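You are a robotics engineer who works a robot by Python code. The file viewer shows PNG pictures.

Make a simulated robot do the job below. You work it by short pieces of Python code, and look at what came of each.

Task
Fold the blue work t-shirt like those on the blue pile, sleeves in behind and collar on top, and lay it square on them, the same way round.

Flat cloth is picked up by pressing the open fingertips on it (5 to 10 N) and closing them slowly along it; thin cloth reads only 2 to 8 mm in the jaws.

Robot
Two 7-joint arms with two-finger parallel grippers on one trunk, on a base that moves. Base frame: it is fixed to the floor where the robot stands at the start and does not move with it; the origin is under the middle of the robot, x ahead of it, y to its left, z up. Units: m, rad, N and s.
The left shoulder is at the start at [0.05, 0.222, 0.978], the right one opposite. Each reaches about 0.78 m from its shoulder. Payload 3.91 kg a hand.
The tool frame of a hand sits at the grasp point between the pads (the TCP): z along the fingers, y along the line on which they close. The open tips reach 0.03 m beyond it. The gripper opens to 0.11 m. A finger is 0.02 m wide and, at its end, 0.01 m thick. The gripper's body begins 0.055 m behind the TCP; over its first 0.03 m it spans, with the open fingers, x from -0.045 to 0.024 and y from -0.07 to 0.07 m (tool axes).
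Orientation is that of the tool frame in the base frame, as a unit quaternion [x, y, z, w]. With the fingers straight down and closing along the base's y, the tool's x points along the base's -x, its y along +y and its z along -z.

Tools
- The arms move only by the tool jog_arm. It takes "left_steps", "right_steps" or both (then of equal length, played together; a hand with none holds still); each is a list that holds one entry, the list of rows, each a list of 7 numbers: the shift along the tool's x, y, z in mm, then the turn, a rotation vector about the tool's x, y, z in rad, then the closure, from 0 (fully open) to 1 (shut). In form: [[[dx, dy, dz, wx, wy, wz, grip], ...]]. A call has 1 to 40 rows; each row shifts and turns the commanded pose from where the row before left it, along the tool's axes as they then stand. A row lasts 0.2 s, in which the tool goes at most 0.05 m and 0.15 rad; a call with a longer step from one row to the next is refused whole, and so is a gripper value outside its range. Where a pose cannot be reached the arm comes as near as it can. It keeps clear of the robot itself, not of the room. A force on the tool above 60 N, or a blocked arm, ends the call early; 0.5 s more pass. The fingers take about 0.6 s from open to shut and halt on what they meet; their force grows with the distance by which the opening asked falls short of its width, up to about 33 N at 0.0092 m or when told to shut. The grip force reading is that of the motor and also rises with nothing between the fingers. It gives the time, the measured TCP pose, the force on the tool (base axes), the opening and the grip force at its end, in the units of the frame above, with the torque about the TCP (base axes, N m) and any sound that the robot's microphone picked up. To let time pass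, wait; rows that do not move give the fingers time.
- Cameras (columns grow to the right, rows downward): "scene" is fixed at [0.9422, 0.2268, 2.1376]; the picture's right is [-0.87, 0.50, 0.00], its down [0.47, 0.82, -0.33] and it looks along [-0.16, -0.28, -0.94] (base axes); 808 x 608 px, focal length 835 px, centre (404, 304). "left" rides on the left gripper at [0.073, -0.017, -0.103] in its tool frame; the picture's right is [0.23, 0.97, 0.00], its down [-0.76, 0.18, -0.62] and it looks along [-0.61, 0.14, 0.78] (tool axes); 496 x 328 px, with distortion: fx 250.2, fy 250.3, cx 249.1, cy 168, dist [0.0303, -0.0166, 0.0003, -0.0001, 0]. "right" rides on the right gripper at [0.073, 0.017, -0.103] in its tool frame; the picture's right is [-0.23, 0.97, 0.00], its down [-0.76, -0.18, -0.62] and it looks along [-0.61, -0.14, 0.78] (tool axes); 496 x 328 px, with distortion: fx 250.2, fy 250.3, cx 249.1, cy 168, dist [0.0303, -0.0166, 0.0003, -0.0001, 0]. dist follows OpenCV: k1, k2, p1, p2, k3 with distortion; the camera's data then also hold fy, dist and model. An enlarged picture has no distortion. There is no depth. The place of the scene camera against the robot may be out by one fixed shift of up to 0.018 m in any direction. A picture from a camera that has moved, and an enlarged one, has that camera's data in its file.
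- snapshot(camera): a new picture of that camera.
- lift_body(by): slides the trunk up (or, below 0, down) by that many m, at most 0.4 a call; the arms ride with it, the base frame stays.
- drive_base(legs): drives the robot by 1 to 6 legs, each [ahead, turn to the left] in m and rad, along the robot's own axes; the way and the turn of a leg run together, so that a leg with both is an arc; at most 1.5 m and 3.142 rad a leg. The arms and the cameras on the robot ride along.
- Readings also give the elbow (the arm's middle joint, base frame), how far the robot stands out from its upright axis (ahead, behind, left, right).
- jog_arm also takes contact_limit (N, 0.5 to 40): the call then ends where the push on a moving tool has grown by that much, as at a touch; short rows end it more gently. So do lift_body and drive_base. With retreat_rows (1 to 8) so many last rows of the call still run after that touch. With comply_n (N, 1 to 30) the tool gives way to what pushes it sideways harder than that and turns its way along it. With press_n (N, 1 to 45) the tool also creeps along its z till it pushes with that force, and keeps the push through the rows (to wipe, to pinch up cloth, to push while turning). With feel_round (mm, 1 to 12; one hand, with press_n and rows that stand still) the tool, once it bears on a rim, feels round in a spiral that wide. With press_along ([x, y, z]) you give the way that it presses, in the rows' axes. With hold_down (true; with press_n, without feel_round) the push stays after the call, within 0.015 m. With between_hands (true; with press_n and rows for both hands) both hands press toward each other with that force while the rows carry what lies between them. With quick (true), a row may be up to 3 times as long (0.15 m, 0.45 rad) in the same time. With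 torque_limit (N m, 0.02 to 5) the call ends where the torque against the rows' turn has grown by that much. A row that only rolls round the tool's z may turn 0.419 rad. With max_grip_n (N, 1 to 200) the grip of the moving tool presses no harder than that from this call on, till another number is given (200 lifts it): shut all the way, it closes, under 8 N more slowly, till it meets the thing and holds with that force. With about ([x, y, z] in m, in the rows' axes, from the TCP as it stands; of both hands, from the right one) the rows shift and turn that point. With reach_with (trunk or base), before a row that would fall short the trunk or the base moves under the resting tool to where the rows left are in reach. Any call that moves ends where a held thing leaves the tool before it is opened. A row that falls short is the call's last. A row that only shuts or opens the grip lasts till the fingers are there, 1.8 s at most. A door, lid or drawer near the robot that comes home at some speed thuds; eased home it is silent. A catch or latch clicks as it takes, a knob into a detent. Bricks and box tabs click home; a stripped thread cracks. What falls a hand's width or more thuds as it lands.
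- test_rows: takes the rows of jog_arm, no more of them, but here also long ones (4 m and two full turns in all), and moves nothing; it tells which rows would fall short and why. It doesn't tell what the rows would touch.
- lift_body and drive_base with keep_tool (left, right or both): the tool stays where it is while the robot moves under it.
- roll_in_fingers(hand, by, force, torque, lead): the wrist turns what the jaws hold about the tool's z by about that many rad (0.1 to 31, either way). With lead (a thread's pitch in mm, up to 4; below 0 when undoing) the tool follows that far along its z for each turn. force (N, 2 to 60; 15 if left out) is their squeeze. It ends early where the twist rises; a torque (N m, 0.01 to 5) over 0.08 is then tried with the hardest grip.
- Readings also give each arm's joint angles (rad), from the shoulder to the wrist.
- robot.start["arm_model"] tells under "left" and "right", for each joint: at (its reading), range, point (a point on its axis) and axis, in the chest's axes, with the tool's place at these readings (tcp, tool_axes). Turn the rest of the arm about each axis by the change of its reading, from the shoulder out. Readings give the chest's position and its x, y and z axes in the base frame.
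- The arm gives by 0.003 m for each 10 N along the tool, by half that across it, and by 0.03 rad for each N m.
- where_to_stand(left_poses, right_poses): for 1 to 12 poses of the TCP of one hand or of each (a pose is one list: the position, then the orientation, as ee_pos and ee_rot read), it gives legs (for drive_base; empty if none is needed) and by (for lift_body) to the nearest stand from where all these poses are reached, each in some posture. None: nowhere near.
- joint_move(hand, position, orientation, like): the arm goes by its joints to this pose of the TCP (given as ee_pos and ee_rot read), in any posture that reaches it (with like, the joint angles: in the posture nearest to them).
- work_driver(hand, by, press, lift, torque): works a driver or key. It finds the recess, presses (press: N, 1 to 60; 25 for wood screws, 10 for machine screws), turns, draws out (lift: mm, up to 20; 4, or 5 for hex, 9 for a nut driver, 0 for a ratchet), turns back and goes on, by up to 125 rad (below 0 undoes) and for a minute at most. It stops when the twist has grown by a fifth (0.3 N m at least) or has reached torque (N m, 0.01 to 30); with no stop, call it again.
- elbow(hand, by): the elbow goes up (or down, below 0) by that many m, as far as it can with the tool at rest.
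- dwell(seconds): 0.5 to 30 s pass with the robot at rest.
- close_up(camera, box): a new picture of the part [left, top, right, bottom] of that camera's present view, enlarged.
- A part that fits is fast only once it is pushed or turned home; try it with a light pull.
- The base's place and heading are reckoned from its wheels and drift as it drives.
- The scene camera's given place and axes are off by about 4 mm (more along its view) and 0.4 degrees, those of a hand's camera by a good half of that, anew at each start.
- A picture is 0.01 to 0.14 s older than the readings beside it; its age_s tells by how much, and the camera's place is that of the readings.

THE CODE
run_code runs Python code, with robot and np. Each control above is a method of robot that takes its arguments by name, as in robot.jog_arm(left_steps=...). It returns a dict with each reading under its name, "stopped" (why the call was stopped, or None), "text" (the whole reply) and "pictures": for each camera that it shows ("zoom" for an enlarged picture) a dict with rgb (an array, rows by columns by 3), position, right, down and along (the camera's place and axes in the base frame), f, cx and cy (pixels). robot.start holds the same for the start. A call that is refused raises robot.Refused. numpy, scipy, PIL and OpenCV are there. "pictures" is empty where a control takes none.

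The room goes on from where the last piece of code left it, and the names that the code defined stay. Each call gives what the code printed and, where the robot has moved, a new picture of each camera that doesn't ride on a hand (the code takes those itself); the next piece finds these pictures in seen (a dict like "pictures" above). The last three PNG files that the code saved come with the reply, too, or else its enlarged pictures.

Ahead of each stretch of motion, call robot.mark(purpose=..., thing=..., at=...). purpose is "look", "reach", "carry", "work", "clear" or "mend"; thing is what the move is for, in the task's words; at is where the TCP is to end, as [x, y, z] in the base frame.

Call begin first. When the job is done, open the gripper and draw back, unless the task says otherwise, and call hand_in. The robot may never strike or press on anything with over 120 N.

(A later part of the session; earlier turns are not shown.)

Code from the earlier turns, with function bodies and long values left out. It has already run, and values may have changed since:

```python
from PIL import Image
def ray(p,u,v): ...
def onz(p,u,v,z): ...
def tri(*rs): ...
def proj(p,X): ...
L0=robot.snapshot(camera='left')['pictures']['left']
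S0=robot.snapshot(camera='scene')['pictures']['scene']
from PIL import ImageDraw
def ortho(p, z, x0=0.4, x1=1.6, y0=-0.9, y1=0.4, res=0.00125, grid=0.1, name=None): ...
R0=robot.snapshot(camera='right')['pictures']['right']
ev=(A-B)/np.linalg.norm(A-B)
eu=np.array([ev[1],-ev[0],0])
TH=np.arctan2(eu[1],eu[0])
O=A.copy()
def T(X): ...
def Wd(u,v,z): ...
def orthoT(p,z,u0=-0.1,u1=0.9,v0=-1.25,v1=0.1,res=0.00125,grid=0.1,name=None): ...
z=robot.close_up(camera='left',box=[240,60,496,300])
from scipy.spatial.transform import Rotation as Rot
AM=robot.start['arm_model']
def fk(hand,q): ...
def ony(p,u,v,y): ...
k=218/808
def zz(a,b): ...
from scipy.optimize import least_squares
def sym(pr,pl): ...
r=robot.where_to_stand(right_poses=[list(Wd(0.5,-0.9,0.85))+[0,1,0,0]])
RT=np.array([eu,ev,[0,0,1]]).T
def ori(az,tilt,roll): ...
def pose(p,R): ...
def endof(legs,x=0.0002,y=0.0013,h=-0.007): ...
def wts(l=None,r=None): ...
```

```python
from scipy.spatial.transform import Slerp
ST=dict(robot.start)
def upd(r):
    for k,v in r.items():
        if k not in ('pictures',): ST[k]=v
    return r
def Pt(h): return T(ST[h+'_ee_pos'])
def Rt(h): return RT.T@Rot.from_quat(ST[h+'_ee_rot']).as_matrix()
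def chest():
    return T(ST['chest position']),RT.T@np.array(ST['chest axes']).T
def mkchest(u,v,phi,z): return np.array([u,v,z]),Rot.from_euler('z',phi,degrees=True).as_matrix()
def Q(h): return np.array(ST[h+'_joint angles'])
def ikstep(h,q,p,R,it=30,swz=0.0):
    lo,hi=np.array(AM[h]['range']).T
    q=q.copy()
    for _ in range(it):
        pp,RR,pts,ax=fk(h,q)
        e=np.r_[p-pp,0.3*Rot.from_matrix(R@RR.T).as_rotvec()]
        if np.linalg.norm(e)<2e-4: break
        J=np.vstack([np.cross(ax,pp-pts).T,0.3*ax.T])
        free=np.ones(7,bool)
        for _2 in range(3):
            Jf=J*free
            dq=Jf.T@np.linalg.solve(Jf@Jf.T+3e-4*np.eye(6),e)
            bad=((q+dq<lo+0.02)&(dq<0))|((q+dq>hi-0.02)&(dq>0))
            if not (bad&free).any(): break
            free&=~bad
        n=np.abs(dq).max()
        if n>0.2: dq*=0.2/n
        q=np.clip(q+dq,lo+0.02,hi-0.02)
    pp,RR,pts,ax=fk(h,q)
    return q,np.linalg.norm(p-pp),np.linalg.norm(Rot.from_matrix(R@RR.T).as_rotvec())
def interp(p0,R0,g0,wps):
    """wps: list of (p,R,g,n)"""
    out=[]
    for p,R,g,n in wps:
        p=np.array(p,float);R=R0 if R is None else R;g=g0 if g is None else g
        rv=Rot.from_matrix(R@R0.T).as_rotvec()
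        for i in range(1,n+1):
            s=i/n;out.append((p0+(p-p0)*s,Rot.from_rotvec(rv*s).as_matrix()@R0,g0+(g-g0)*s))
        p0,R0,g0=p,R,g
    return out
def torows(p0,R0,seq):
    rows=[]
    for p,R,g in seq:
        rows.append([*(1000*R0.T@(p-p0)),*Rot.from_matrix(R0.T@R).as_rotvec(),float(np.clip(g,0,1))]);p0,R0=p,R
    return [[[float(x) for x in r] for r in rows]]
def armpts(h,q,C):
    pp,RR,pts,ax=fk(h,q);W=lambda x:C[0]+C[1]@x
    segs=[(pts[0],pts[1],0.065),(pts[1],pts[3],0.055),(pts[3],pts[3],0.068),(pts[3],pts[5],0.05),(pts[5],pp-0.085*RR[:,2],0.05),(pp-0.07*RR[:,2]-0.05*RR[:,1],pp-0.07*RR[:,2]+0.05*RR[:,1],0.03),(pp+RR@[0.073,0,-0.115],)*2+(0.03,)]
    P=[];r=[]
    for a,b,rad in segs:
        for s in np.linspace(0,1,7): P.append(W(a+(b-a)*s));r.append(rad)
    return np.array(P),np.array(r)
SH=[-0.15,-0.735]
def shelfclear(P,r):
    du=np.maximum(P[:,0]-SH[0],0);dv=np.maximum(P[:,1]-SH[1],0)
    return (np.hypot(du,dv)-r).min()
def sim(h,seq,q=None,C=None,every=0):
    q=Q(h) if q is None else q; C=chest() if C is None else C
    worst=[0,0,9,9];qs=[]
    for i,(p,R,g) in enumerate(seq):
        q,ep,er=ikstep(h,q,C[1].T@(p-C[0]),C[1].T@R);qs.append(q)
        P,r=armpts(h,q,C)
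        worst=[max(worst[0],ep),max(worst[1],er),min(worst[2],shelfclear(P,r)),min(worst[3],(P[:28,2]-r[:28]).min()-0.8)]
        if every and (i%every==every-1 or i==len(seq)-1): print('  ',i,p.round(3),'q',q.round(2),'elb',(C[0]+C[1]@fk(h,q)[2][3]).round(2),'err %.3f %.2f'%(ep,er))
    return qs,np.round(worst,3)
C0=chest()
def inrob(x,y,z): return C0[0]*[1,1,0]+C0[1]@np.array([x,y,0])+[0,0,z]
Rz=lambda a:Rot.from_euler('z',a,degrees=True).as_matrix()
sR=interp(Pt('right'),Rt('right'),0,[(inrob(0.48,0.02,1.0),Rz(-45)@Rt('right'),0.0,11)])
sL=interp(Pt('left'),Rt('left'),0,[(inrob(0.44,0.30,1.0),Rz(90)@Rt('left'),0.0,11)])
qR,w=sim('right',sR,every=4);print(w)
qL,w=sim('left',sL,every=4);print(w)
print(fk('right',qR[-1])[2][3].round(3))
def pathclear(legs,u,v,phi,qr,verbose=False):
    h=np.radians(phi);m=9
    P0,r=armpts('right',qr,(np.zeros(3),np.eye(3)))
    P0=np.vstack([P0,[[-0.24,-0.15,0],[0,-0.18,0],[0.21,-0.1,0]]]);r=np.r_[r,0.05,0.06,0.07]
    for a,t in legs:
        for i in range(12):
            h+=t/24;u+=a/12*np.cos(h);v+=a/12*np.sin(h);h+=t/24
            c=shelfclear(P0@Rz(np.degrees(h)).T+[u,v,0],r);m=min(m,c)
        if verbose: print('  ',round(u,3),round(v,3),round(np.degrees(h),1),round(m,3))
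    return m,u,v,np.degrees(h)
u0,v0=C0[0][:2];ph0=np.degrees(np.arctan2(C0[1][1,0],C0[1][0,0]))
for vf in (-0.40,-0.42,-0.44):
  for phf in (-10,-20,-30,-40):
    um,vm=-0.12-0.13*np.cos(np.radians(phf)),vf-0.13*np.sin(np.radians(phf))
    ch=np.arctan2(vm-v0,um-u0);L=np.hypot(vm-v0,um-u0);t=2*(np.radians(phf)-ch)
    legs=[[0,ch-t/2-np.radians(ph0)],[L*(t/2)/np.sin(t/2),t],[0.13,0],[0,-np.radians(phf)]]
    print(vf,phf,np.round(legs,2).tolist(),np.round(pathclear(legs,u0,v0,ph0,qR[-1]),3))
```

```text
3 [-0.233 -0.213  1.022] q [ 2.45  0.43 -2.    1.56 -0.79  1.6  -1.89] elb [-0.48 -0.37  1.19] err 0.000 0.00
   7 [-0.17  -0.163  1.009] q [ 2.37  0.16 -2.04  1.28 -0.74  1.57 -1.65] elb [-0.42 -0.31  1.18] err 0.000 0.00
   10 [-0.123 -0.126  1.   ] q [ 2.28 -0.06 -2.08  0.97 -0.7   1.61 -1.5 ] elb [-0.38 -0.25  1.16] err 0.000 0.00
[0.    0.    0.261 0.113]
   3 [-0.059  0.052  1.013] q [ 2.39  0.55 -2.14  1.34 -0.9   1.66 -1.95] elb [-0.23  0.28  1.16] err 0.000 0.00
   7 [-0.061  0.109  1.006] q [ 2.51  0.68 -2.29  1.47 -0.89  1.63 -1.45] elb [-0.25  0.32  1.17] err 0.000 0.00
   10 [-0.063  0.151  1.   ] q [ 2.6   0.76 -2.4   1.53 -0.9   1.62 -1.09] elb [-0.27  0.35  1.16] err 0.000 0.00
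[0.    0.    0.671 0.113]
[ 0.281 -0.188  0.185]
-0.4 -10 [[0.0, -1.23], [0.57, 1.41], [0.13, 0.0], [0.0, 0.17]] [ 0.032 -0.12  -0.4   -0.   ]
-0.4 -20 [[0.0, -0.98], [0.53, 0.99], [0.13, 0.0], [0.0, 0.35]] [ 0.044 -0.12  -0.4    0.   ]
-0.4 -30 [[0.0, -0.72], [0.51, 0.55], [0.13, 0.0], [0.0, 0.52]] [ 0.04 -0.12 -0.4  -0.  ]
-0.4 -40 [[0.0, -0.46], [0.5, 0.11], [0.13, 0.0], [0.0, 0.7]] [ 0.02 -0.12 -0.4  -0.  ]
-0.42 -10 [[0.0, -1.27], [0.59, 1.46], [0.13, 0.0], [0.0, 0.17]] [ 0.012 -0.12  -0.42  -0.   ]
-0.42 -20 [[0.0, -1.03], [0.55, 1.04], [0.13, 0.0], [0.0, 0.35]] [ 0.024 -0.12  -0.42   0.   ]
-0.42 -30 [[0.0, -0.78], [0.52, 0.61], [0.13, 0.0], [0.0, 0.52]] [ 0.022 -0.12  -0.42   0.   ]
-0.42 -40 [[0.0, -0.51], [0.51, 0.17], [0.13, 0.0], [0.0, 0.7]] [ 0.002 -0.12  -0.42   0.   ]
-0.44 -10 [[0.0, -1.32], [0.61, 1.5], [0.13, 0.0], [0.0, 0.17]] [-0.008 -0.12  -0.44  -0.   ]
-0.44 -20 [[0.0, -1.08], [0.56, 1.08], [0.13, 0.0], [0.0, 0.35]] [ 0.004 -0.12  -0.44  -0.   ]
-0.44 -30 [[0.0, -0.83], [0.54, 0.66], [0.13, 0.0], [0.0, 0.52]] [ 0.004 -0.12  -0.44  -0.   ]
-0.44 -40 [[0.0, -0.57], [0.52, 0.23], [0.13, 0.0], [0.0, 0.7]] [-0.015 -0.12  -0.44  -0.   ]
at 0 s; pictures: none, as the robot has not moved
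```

```python
def G(w): return 1-w/0.11
def show(r=None):
    if r is not None: print('stopped:',r['stopped'])
    for h in ('left','right'):
        R=Rt(h)
        print(h,Pt(h).round(4),'z',R[:,2].round(2),'x',R[:,0].round(2),'w',ST[h+'_width'],'gf',ST[h+'_gripper_force'],'F',(RT.T@ST[h+'_contact_force']).round(1),'elb',T(ST[h+'_elbow']).round(3),'q',Q(h).round(2))
    C=chest();print('chest',C[0].round(3),round(np.degrees(np.arctan2(C[1][1,0],C[1][0,0])),1),'out',ST['stands out'],'t',ST['time_s'])
def play(sL=None,sR=None,**kw):
    if sL: kw['left_steps']=torows(Pt('left'),Rt('left'),sL)
    if sR: kw['right_steps']=torows(Pt('right'),Rt('right'),sR)
    r=upd(robot.jog_arm(**kw));show(r);return r
def test(sL=None,sR=None):
    kw={}
    if sL: kw['left_steps']=torows(Pt('left'),Rt('left'),sL)
    if sR: kw['right_steps']=torows(Pt('right'),Rt('right'),sR)
    print('test:',robot.test_rows(**kw)['text'])
GR={'left':G(0.06),'right':G(0.06)}
sR=interp(Pt('right'),Rt('right'),0,[(inrob(0.48,0.02,1.0),Rz(-45)@Rt('right'),G(0.06),11)])
sL=interp(Pt('left'),Rt('left'),0,[(inrob(0.44,0.30,1.0),Rz(90)@Rt('left'),G(0.06),11)])
test(sL,sR)
robot.mark(purpose='reach',thing='blue work t-shirt',at=list(map(float,Wd(*sR[-1][0]))))
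r=play(sL,sR);print(r['text'])
```

```text
test: every row is in reach
stopped: None
left [-0.0633  0.1505  0.9997] z [ 0.  0. -1.] x [-0.35 -0.94 -0.  ] w 0.06 gf 0.1 F [-0.  -1.2 -0.4] elb [-0.255  0.362  1.141] q [ 2.5   0.83 -2.22  1.53 -1.    1.7  -1.03]
right [-0.1232 -0.126   1.    ] z [-0.    0.01 -1.  ] x [-0.41  0.91  0.01] w 0.0602 gf 0.0 F [ 0.1 -1.3  1. ] elb [-0.38  -0.253  1.162] q [ 2.27 -0.05 -2.06  0.97 -0.72  1.62 -1.5 ]
chest [-0.58   0.023  0.978] -20.4 out [0.54, 0.29, 0.5, 0.29] t 2.7
time_s: 2.7
left_ee_pos: [0.4399, 0.2996, 0.9997]
left_ee_rot: [0.708, -0.706, 0.0, -0.001]
left_contact_force: [0.4, -1.1, -0.4]
left_wrist_torque: [0.26, 0.09, 0.0]
left_width: 0.06
left_gripper_force: 0.1
left_joint angles: [2.498, 0.831, -2.215, 1.531, -1.004, 1.702, -1.028]
left_elbow: [0.187, 0.431, 1.141]
right_ee_pos: [0.48, 0.0196, 1.0]
right_ee_rot: [0.384, 0.924, 0.002, -0.003]
right_contact_force: [0.6, -1.2, 1.0]
right_wrist_torque: [0.13, 0.04, 0.01]
right_width: 0.0602
right_gripper_force: 0.0
right_joint angles: [2.271, -0.051, -2.058, 0.967, -0.717, 1.616, -1.497]
right_elbow: [0.283, -0.189, 1.162]
left joints allow a turn about the tool's z of: [2.094, -4.014]
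right joints allow a turn about the tool's z of: [4.712, -1.571]
trunk travel left (down, up): [-0.22, 0.262]
robot x, y, heading: [0.0002, 0.0013, -0.007]
stands out: [0.54, 0.29, 0.5, 0.29]
chest position: [-0.0, -0.0002, 0.978]
chest axes: [[1.0, -0.0001, 0.0001], [0.0001, 1.0, 0.0003], [-0.0001, -0.0003, 1.0]]
at 3 s; pictures: scene
```

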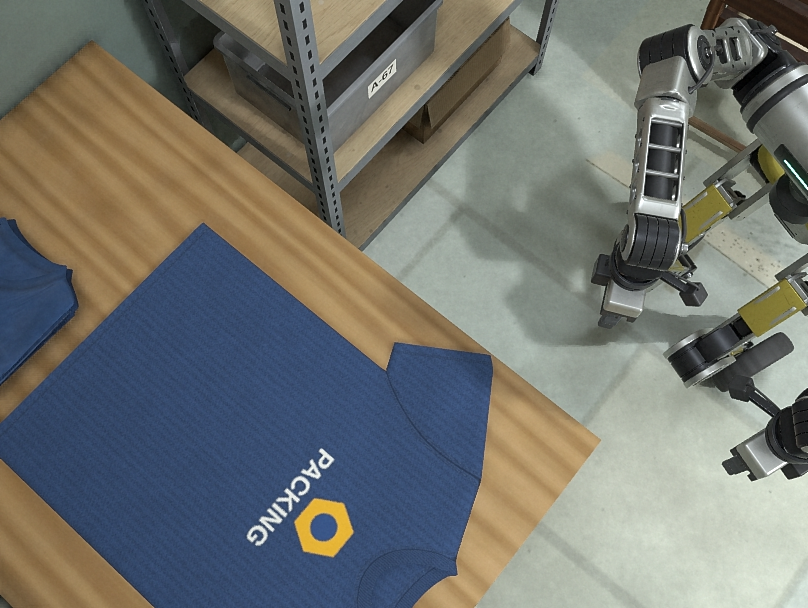

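```python
z=robot.close_up(camera='scene',box=[608,130,808,400]);Z=z['pictures']['zoom']
print(Z['rgb'].shape,Z['f'],Z['cx'],Z['cy'])
Image.fromarray(Z['rgb']).resize((Z['rgb'].shape[1]*2,Z['rgb'].shape[0]*2),Image.LANCZOS).save('z1.png')
print('wheel',onz(S0,770,356,0.1).round(3),onz(S0,770,356,0.2).round(3))
print(sym(np.array([632,272]),np.array([691,358])))
print(sym(np.array([735,205]),np.array([792,279])))
print(sym(np.array([724,189]),np.array([805,302])))
```

```text
(608, 808, 3) 1880.8 -101.7 391.8
wheel [-0.142  0.194  0.1  ] [-0.089  0.195  0.2  ]
(array([0.151, 0.115, 0.365]), array([-0.6,  0.5,  0.6, -0.4]))
(array([-0.036,  0.095,  0.561]), array([-0.1,  0.1,  0.1, -0.1]))
(array([-0.056,  0.144,  0.522]), array([-2. ,  1.6,  1.9, -1.5]))
at 3 s; pictures: z1.png
```

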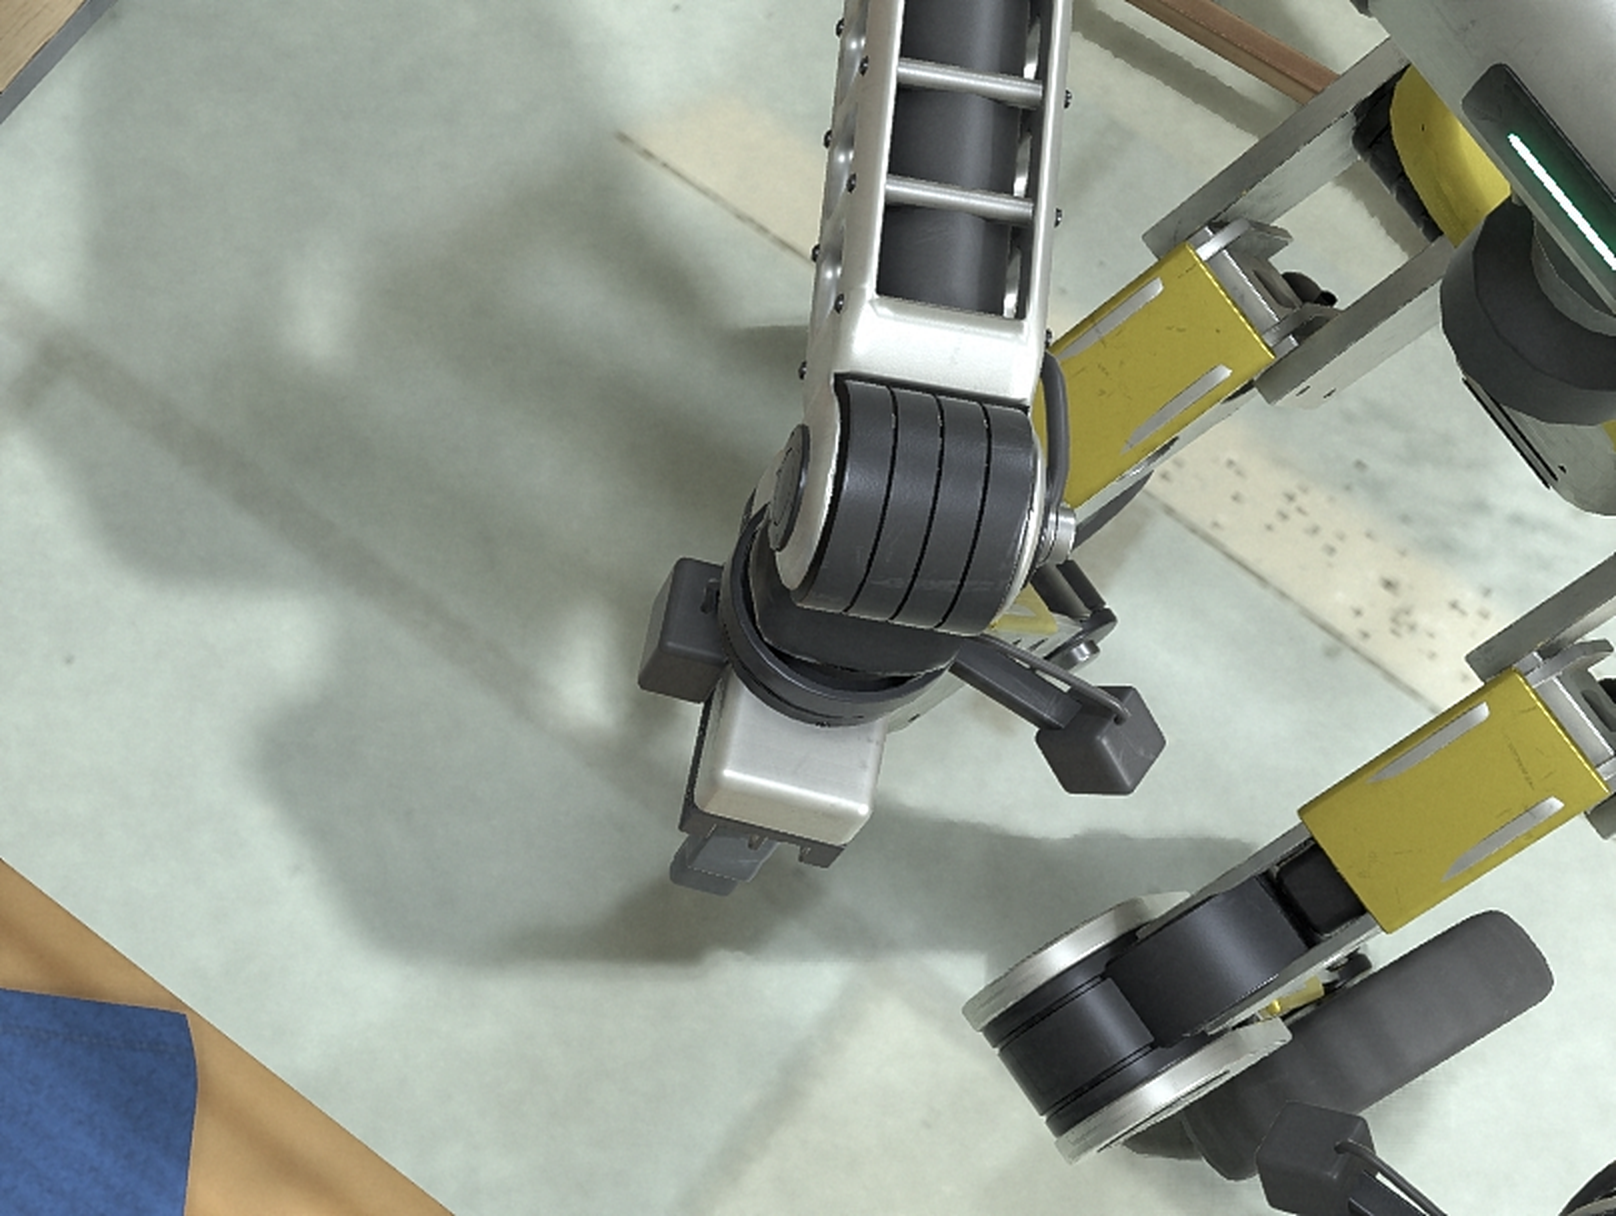

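```python
vf,phf=-0.41,-25
um,vm=-0.12-0.15*np.cos(np.radians(phf)),vf-0.15*np.sin(np.radians(phf))
ch=np.arctan2(vm-v0,um-u0);L=np.hypot(vm-v0,um-u0);t=2*(np.radians(phf)-ch)
legs=[[0.0,float(ch-t/2-np.radians(ph0))],[float(L*(t/2)/np.sin(t/2)),float(t)]]
print(legs,pathclear(legs,u0,v0,ph0,Q('right'),True))
robot.mark(purpose='reach',thing='blue work t-shirt',at=list(map(float,Wd(0.19,-0.53,1.0))))
r=upd(robot.drive_base(legs=legs));show(r);print(r['text'])
for c in ('left','right'):
    p=robot.snapshot(camera=c)['pictures'][c]
    globals()[c[0].upper()+'1']=p
    Image.fromarray(p['rgb']).resize((992,656),Image.LANCZOS).save(c+'.png')
```

```text
-0.58 0.023 -72.5 0.253
   -0.256 -0.347 -25.0 0.038
[[0.0, -0.9094622723615602], [0.5057184942736728, 0.8287291364369006]] (np.float64(0.03757878045921971), np.float64(-0.25588176462652956), np.float64(-0.34668067638985456), np.float64(-24.999999999999954))
stopped: None
left [ 0.265  -0.2578  1.0002] z [ 0. -0. -1.] x [-0.43 -0.91 -0.  ] w 0.06 gf 0.0 F [1.  0.6 0.2] elb [ 0.092 -0.032  1.14 ] q [ 2.5   0.83 -2.21  1.53 -1.    1.7  -1.03]
right [ 0.1823 -0.5286  1.0001] z [-0.  0. -1.] x [-0.34  0.94  0.  ] w 0.0602 gf 0.1 F [-0.6  1.6  0.8] elb [-0.084 -0.633  1.161] q [ 2.27 -0.06 -2.06  0.96 -0.72  1.62 -1.5 ]
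chest [-0.261 -0.343  0.978] -25.2 out [0.54, 0.29, 0.5, 0.29] t 8.2
time_s: 8.2
left_ee_pos: [0.8898, 0.0312, 1.0002]
left_ee_rot: [-0.677, 0.736, -0.001, 0.001]
left_contact_force: [0.7, 0.9, 0.2]
left_wrist_torque: [-0.08, 0.25, 0.01]
left_width: 0.06
left_gripper_force: 0.0
left_joint angles: [2.498, 0.833, -2.211, 1.531, -1.005, 1.705, -1.031]
left_elbow: [0.649, 0.183, 1.14]
right_ee_pos: [0.9066, -0.2515, 1.0001]
right_ee_rot: [0.421, 0.907, -0.001, -0.001]
right_contact_force: [-1.1, 1.3, 0.8]
right_wrist_torque: [-0.08, -0.21, -0.04]
right_width: 0.0602
right_gripper_force: 0.1
right_joint angles: [2.269, -0.056, -2.058, 0.96, -0.721, 1.621, -1.499]
right_elbow: [0.693, -0.442, 1.161]
trunk travel left (down, up): [-0.22, 0.263]
robot x, y, heading: [0.4241, -0.2296, -0.086]
stands out: [0.54, 0.29, 0.5, 0.29]
chest position: [0.4264, -0.2313, 0.978]
chest axes: [[0.9965, -0.0835, -0.0001], [0.0835, 0.9965, 0.0], [0.0001, 0.0, 1.0]]
at 8 s; pictures: scene, left.png, right.png
```

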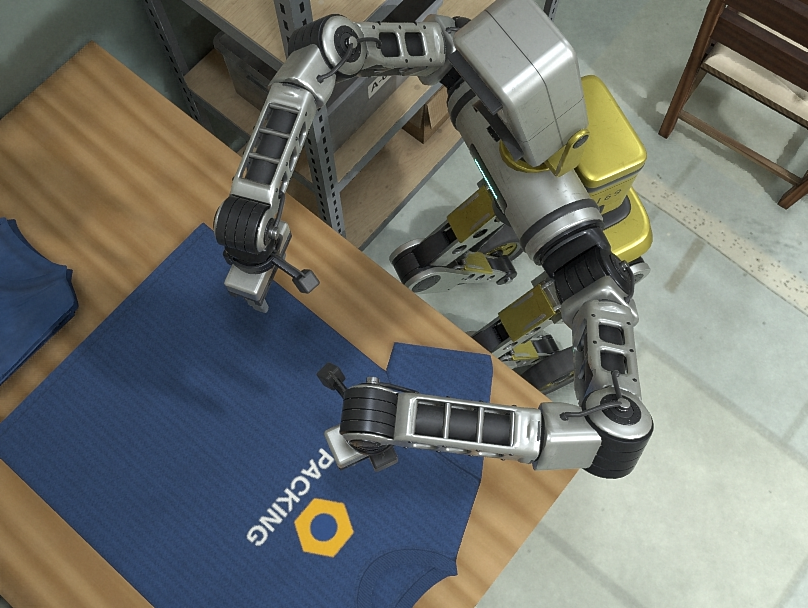

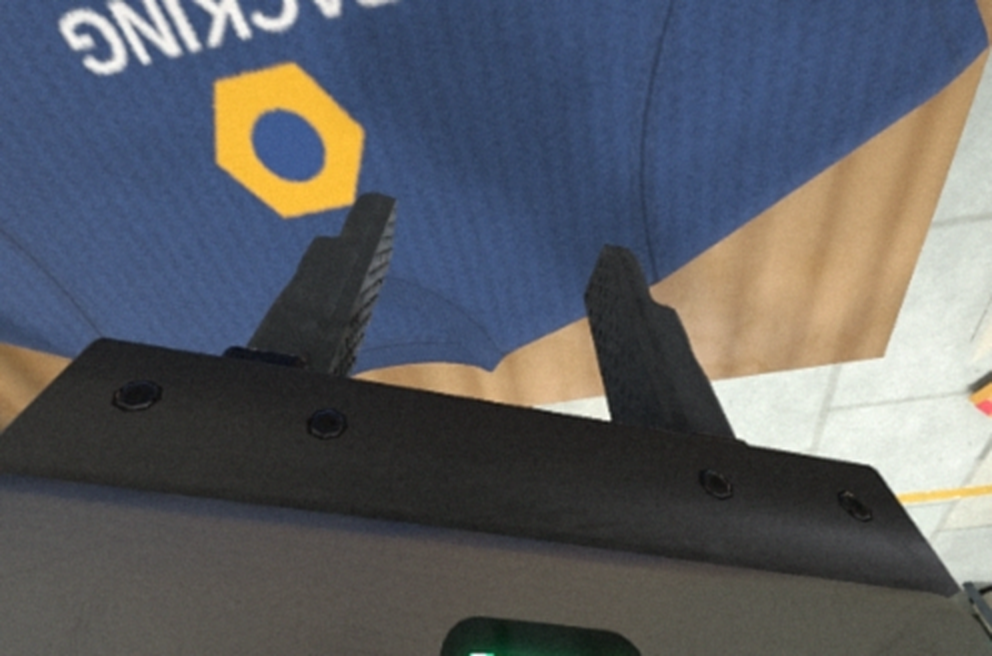

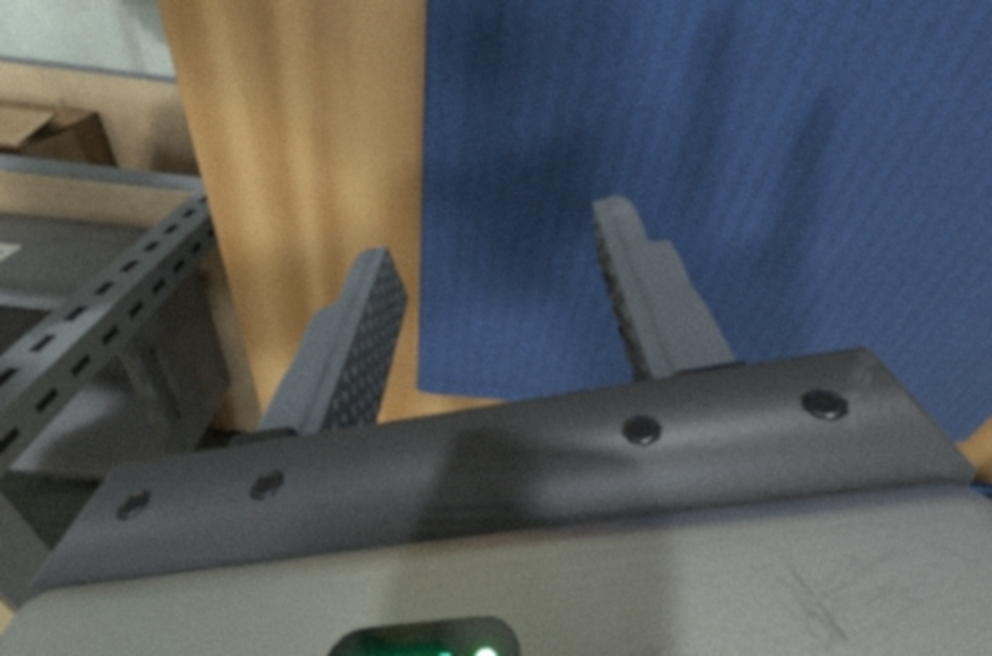

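```python
S1=seen['scene']
feat=[(L1,(885,357),(601,439)),(L1,(988,45),(492,355)),(L1,(652,286),(481,481)),(L1,(288,145),(324,527)),(L1,(493,372),(457,574)),(R1,(416,390),(204,223))]
for z in (0.79,0.8,0.81):
    print(z)
    for p,a,b in feat:
        x=T(onz(p,a[0]/2-.25,a[1]/2-.25,z));y=T(onz(S0,*b,z));print('  ',x.round(3),y.round(3),(x-y).round(3))
a=orthoT(L1,0.8,u0=-0.1,u1=0.8,v0=-1.0,v1=0.1,grid=0);b=orthoT(R1,0.8,u0=-0.1,u1=0.8,v0=-1.0,v1=0.1,grid=0);c=orthoT(S0,0.8,u0=-0.1,u1=0.8,v0=-1.0,v1=0.1,grid=0)
m=a.copy();m[:,430:]=b[:,430:]
Image.fromarray((0.5*m+0.5*c).astype(np.uint8)).save('o.png')
# post: right camera lines
for uv in [(195,197),(0,383),(205,225),(0,470)]:
    o,d=ray(R1,uv[0]/2,uv[1]/2);o=T(o);d=RT.T@d
    print('post ray at v=-0.738',(o+d*(-0.738-o[1])/d[1]).round(3))
z=robot.close_up(camera='scene',box=[260,0,680,400]);Z=z['pictures']['zoom']
Image.fromarray(Z['rgb']).resize((1212,912),Image.LANCZOS).save('z1.png')
```

```text
0.79
   [-0.002 -0.002  0.79 ] [-0.003  0.001  0.79 ] [ 0.001 -0.003  0.   ]
   [ 0.   -0.23  0.79] [-0.001 -0.221  0.79 ] [ 0.001 -0.009  0.   ]
   [ 0.181 -0.111  0.79 ] [ 0.174 -0.107  0.79 ] [ 0.007 -0.004  0.   ]
   [ 0.397 -0.26   0.79 ] [ 0.387 -0.251  0.79 ] [ 0.009 -0.009  0.   ]
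   [ 0.315 -0.051  0.79 ] [ 0.309 -0.048  0.79 ] [ 0.006 -0.003  0.   ]
   [ 0.137 -0.771  0.79 ] [ 0.135 -0.76   0.79 ] [ 0.002 -0.011  0.   ]
0.8
   [ 0.006 -0.012  0.8  ] [0.  0.  0.8] [ 0.006 -0.012  0.   ]
   [ 0.008 -0.234  0.8  ] [ 0.002 -0.22   0.8  ] [ 0.007 -0.013  0.   ]
   [ 0.183 -0.118  0.8  ] [ 0.176 -0.107  0.8  ] [ 0.008 -0.011  0.   ]
   [ 0.392 -0.263  0.8  ] [ 0.387 -0.25   0.8  ] [ 0.005 -0.012  0.   ]
   [ 0.313 -0.06   0.8  ] [ 0.309 -0.048  0.8  ] [ 0.003 -0.012  0.   ]
   [ 0.138 -0.761  0.8  ] [ 0.136 -0.755  0.8  ] [ 0.001 -0.005  0.   ]
0.81
   [ 0.014 -0.023  0.81 ] [ 0.003 -0.001  0.81 ] [ 0.011 -0.022  0.   ]
   [ 0.016 -0.237  0.81 ] [ 0.005 -0.219  0.81 ] [ 0.012 -0.018  0.   ]
   [ 0.186 -0.125  0.81 ] [ 0.177 -0.107  0.81 ] [ 0.008 -0.018  0.   ]
   [ 0.387 -0.265  0.81 ] [ 0.387 -0.249  0.81 ] [-0.    -0.016  0.   ]
   [ 0.31  -0.069  0.81 ] [ 0.31  -0.049  0.81 ] [ 0.001 -0.02   0.   ]
   [ 0.139 -0.751  0.81 ] [ 0.138 -0.75   0.81 ] [ 0.001 -0.     0.   ]
post ray at v=-0.738 [-0.155 -0.738  0.538]
post ray at v=-0.738 [-0.142 -0.738  0.85 ]
post ray at v=-0.738 [-0.116 -0.738  0.601]
post ray at v=-0.738 [-0.092 -0.738  0.918]
at 8 s; pictures: o.png, z1.png
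```

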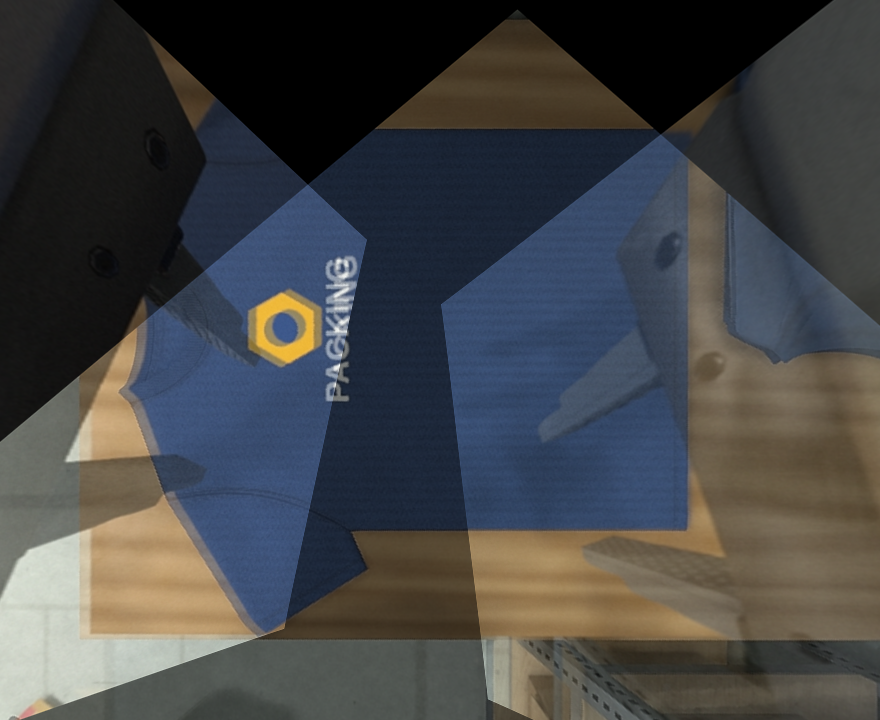

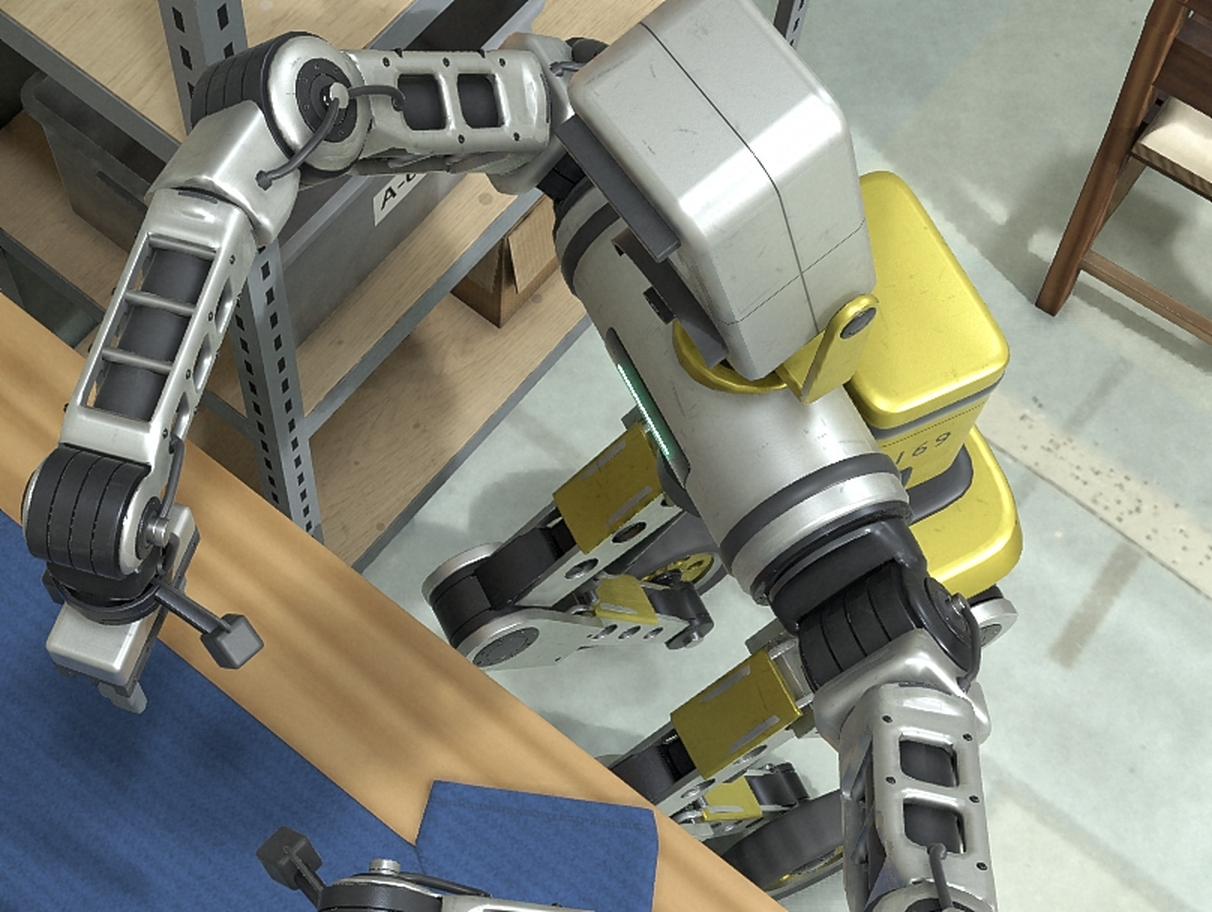

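```python
ZT=0.795
DS=RT@np.array([0.004,-0.008,-0.005]); O=O+DS*[1,1,0]
def cs(p):
    p=dict(p);p['position']=np.array(p['position'])+DS;return p
S0c=cs(S0)
z=robot.close_up(camera='right',box=[0,70,140,250]);ZR=z['pictures']['zoom']
Image.fromarray(ZR['rgb']).resize((992,656),Image.LANCZOS).save('z1.png')
Image.fromarray(S0['rgb'][0:260,240:400]).resize((640,1040),Image.LANCZOS).save('z2.png')
print(T(ZR['position']),T(S0c['position']))
```

```text
[ 0.16961528 -0.44644797  1.1032    ] [ 0.38223001 -0.09264236  2.1326    ]
at 8 s; pictures: z1.png, z2.png
```

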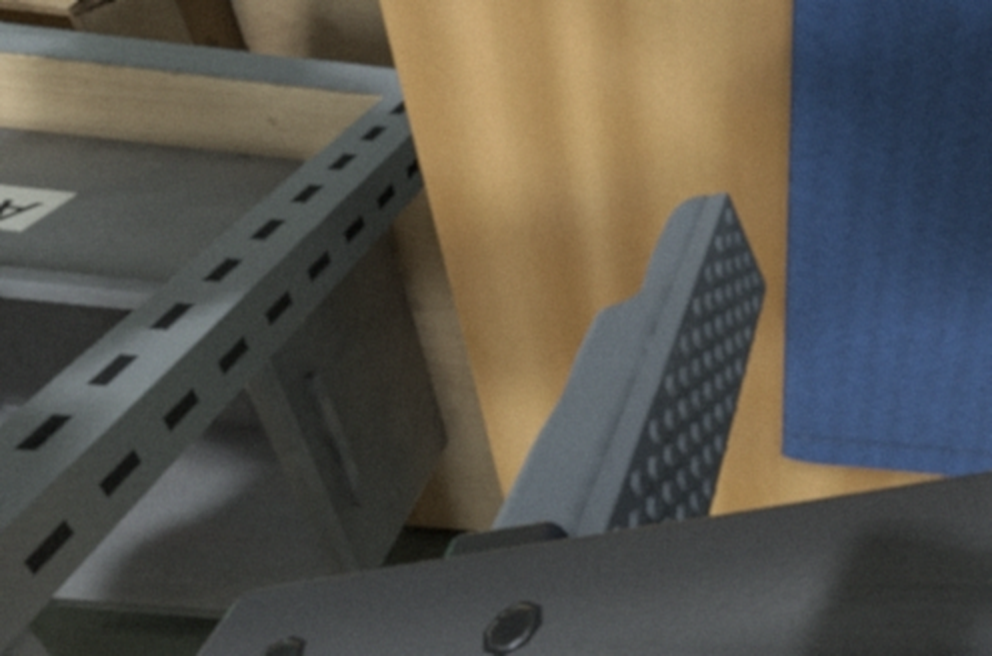

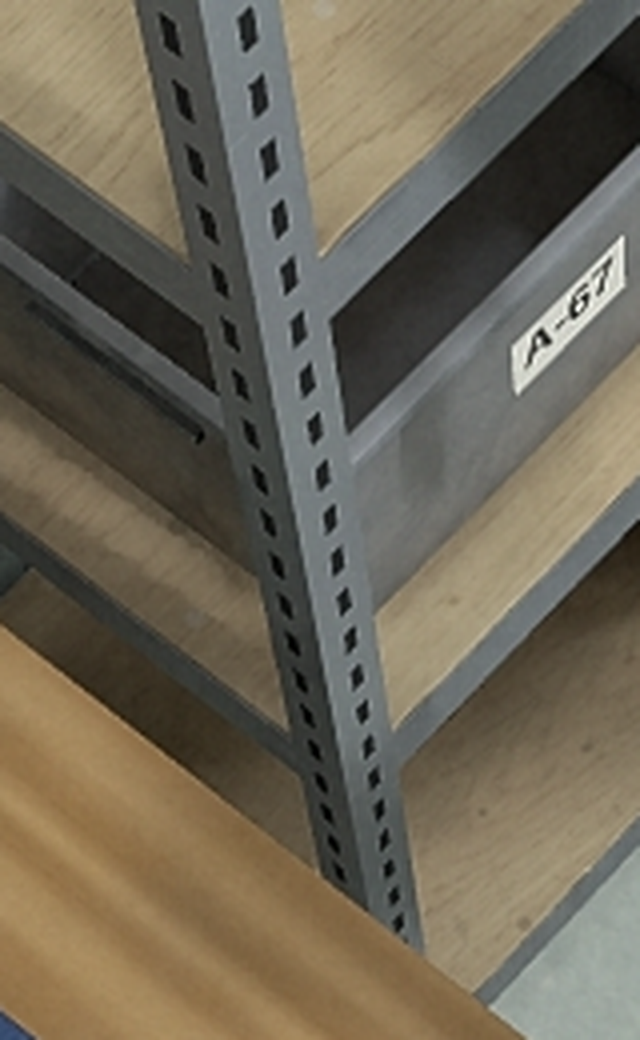

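```python
def az(p,u,v):
    o,d=ray(p,u,v);o=T(o);d=RT.T@d;d=d[:2]/np.linalg.norm(d[:2]);return o[:2],d
def isect(a,b):
    t=np.linalg.solve(np.array([a[1],-b[1]]).T,b[0]-a[0]);return (a[0]+t[0]*a[1]).round(3)
sc=lambda x,y:(240+x/4-.4,y/4-.4)
for a,b in [((0,528),(200,0)),((200,335),(290,450)),((400,140),(370,890))]:
    print('corner',isect(az(ZR,a[0]/2,a[1]/2),az(S0c,*sc(*b))))
print('left edge',isect(az(ZR,50,367/2),az(S0c,*sc(278,0))),'right edge',isect(az(ZR,25,595/2),az(S0c,*sc(135,0))))
SH=[-0.15,-0.735]
C=chest();print(C[0])
CA=mkchest(-0.105,-0.412,0,1.10)
def hv(sign,tilt=0):
    # fingers down, closing along u, tool x = sign*v, fingers leaning toward +u by tilt (deg)
    R=np.array([[0,sign,0],[sign,0,0],[0,0,-1.]]).T
    return Rot.from_euler('y',-tilt,degrees=True).as_matrix()@R
print(np.linalg.det(hv(1)),hv(1,30)[:,2])
zp=ZT+0.03
for h,sg,vv in (('left',-1,-0.115),('right',1,-0.73)):
    pp,RR,_,_=fk(h,Q(h));p0=CA[0]+CA[1]@pp;R0_=CA[1]@RR
    s=interp(p0,R0_,0,[((0.248,vv,0.9),hv(sg),0,10),((0.248,vv,zp),None,0,5),((0.46,vv,1.075),None,0,10),((0.19,vv,zp+0.01),hv(sg,30),0,10),((0.19,vv,0.92),hv(sg,20),0,5),((0.45,vv,0.9),hv(sg),0,5),((0.45,vv,zp),None,0,5),((0.21,vv,1.06),None,0,10),((0.435,vv,zp+0.005),hv(sg,-20),0,10)])
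    print(h,sim(h,s,Q(h),CA,every=5)[1])
```

```text
corner [-0.127 -0.73 ]
corner [-0.134 -0.737]
corner [-0.117 -0.72 ]
left edge [-0.198 -0.771] right edge [-0.127 -0.768]
[-0.26478902 -0.33450587  0.978     ]
1.0 [ 0.5        0.        -0.8660254]
   4 [ 0.291 -0.113  1.011] q [ 2.45  1.04 -2.32  1.92 -1.17  1.48 -0.87] elb [0.06 0.06 1.22] err 0.000 0.00
   9 [ 0.248 -0.115  0.9  ] q [ 2.31  1.16 -2.47  2.16 -1.45  1.26 -0.72] elb [0.05 0.08 1.18] err 0.000 0.00
   14 [ 0.248 -0.115  0.825] q [ 2.1   1.09 -2.53  2.11 -1.61  1.04 -0.66] elb [0.08 0.07 1.16] err 0.000 0.00
   19 [ 0.354 -0.115  0.95 ] q [ 2.21  0.88 -2.33  1.69 -1.2   1.31 -0.96] elb [0.11 0.03 1.21] err 0.000 0.00
   24 [ 0.46  -0.115  1.075] q [ 2.13  0.5  -2.19  0.89 -1.    1.64 -1.32] elb [ 0.18 -0.06  1.23] err 0.000 0.00
   29 [ 0.325 -0.115  0.955] q [ 2.39  1.08 -2.42  2.04 -1.49  1.15 -0.74] elb [0.06 0.07 1.2 ] err 0.000 0.00
   34 [ 0.19  -0.115  0.835] q [ 1.91  1.62 -2.45  2.44 -2.45  0.95 -0.47] elb [-0.05  0.11  1.09] err 0.037 0.05
   39 [ 0.19  -0.115  0.92 ] q [ 1.59  1.58 -1.58  2.44 -1.77  1.37 -0.69] elb [-0.04  0.11  1.1 ] err 0.031 0.06
   44 [ 0.45  -0.115  0.9  ] q [ 1.57  0.72 -1.6   1.17 -1.56  1.54 -1.12] elb [ 0.18 -0.01  1.1 ] err 0.000 0.00
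   49 [ 0.45  -0.115  0.825] q [ 1.44  0.69 -1.64  1.12 -1.6   1.39 -1.14] elb [ 0.18 -0.01  1.07] err 0.000 0.00
   54 [ 0.33  -0.115  0.943] q [ 1.65  1.08 -1.57  1.81 -1.51  1.63 -0.84] elb [0.1  0.06 1.11] err 0.000 0.00
   59 [ 0.21  -0.115  1.06 ] q [ 1.92  1.29 -1.39  2.15 -1.18  1.94 -0.62] elb [0.04 0.09 1.14] err 0.000 0.00
   64 [ 0.322 -0.115  0.945] q [ 1.66  1.01 -1.58  1.69 -1.41  1.76 -0.87] elb [0.12 0.05 1.11] err 0.000 0.00
   69 [ 0.435 -0.115  0.83 ] q [ 1.44  0.45 -1.67  0.66 -1.45  1.72 -1.37] elb [ 0.22 -0.08  1.06] err 0.000 0.00
left [0.04  0.071 0.425 0.135]
   4 [ 0.312 -0.561  1.011] q [ 2.43  0.5  -2.35  1.84 -0.89  1.2  -1.06] elb [ 0.13 -0.77  1.29] err 0.000 0.00
   9 [ 0.248 -0.73   0.9  ] q [ 2.37  1.21 -2.53  2.13 -1.45  1.28 -0.8 ] elb [ 0.04 -0.91  1.17] err 0.000 0.00
   14 [ 0.248 -0.73   0.825] q [ 2.12  1.16 -2.54  2.09 -1.61  1.07 -0.74] elb [ 0.06 -0.9   1.15] err 0.000 0.00
   19 [ 0.354 -0.73   0.95 ] q [ 2.22  0.92 -2.34  1.67 -1.21  1.32 -1.01] elb [ 0.11 -0.86  1.2 ] err 0.000 0.00
   24 [ 0.46  -0.73   1.075] q [ 2.13  0.53 -2.2   0.86 -1.01  1.65 -1.37] elb [ 0.18 -0.77  1.23] err 0.000 0.00
   29 [ 0.325 -0.73   0.955] q [ 2.4   1.14 -2.43  2.02 -1.5   1.18 -0.81] elb [ 0.05 -0.9   1.19] err 0.000 0.00
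   34 [ 0.19  -0.73   0.835] q [ 1.97  1.76 -2.45  2.42 -2.37  0.94 -0.67] elb [-0.09 -0.93  1.07] err 0.035 0.05
   39 [ 0.19 -0.73  0.92] q [ 1.71  1.66 -1.69  2.42 -1.75  1.35 -0.8 ] elb [-0.06 -0.93  1.1 ] err 0.030 0.06
   44 [ 0.45 -0.73  0.9 ] q [ 1.63  0.75 -1.71  1.14 -1.49  1.49 -1.18] elb [ 0.18 -0.82  1.11] err 0.000 0.00
   49 [ 0.45  -0.73   0.825] q [ 1.49  0.72 -1.74  1.09 -1.52  1.35 -1.19] elb [ 0.18 -0.81  1.08] err 0.000 0.00
   54 [ 0.33  -0.73   0.943] q [ 1.75  1.12 -1.69  1.79 -1.48  1.59 -0.9 ] elb [ 0.09 -0.89  1.12] err 0.000 0.00
   59 [ 0.21 -0.73  1.06] q [ 2.04  1.34 -1.52  2.13 -1.19  1.94 -0.71] elb [ 0.02 -0.92  1.14] err 0.000 0.00
   64 [ 0.322 -0.73   0.945] q [ 1.75  1.04 -1.71  1.67 -1.38  1.72 -0.94] elb [ 0.11 -0.88  1.13] err 0.000 0.00
   69 [ 0.435 -0.73   0.83 ] q [ 1.47  0.46 -1.78  0.61 -1.37  1.7  -1.43] elb [ 0.22 -0.75  1.07] err 0.000 0.00
right [ 0.038  0.069 -0.006  0.136]
at 8 s; pictures: none, as the robot has not moved
```

```python
I=Image.fromarray(R0['rgb'][80:160,140:200]).resize((720,960),Image.BICUBIC);d=ImageDraw.Draw(I)
Ouse=O.copy()
# start picture is in the undrifted frame; draw candidate corners
for (uu,vv),col in (((-0.135,-0.738),'red'),((-0.175,-0.738),'yellow'),((-0.127,-0.728),'cyan')):
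    uv=proj(R0,np.array([Wd(uu,vv,z) for z in np.linspace(0,0.55,8)]))
    d.line([tuple((x-[140-.5,80-.5])*12) for x in uv],fill=col)
I.save('z1.png')
for z in (0.1,0.12,0.14,0.16): print(z,[T(onz(S0c,*uv,z)).round(3) for uv in [(361,250),(400,211),(538,56)]],[T(onz(R0,uv[0]/2,uv[1]/2,z)).round(3) for uv in [(193,0),(345,180)]])
```

```text
0.1 [array([-0.201, -0.727,  0.1  ]), array([-0.353, -0.721,  0.1  ]), array([-0.983, -0.732,  0.1  ])] [array([-0.577, -0.7  ,  0.1  ]), array([-0.205, -0.708,  0.1  ])]
0.12 [array([-0.195, -0.721,  0.12 ]), array([-0.346, -0.715,  0.12 ]), array([-0.969, -0.726,  0.12 ])] [array([-0.572, -0.691,  0.12 ]), array([-0.208, -0.698,  0.12 ])]
0.14 [array([-0.189, -0.715,  0.14 ]), array([-0.339, -0.709,  0.14 ]), array([-0.956, -0.719,  0.14 ])] [array([-0.568, -0.682,  0.14 ]), array([-0.212, -0.689,  0.14 ])]
0.16 [array([-0.183, -0.709,  0.16 ]), array([-0.332, -0.703,  0.16 ]), array([-0.942, -0.713,  0.16 ])] [array([-0.564, -0.672,  0.16 ]), array([-0.215, -0.679,  0.16 ])]
at 8 s; pictures: z1.png
```

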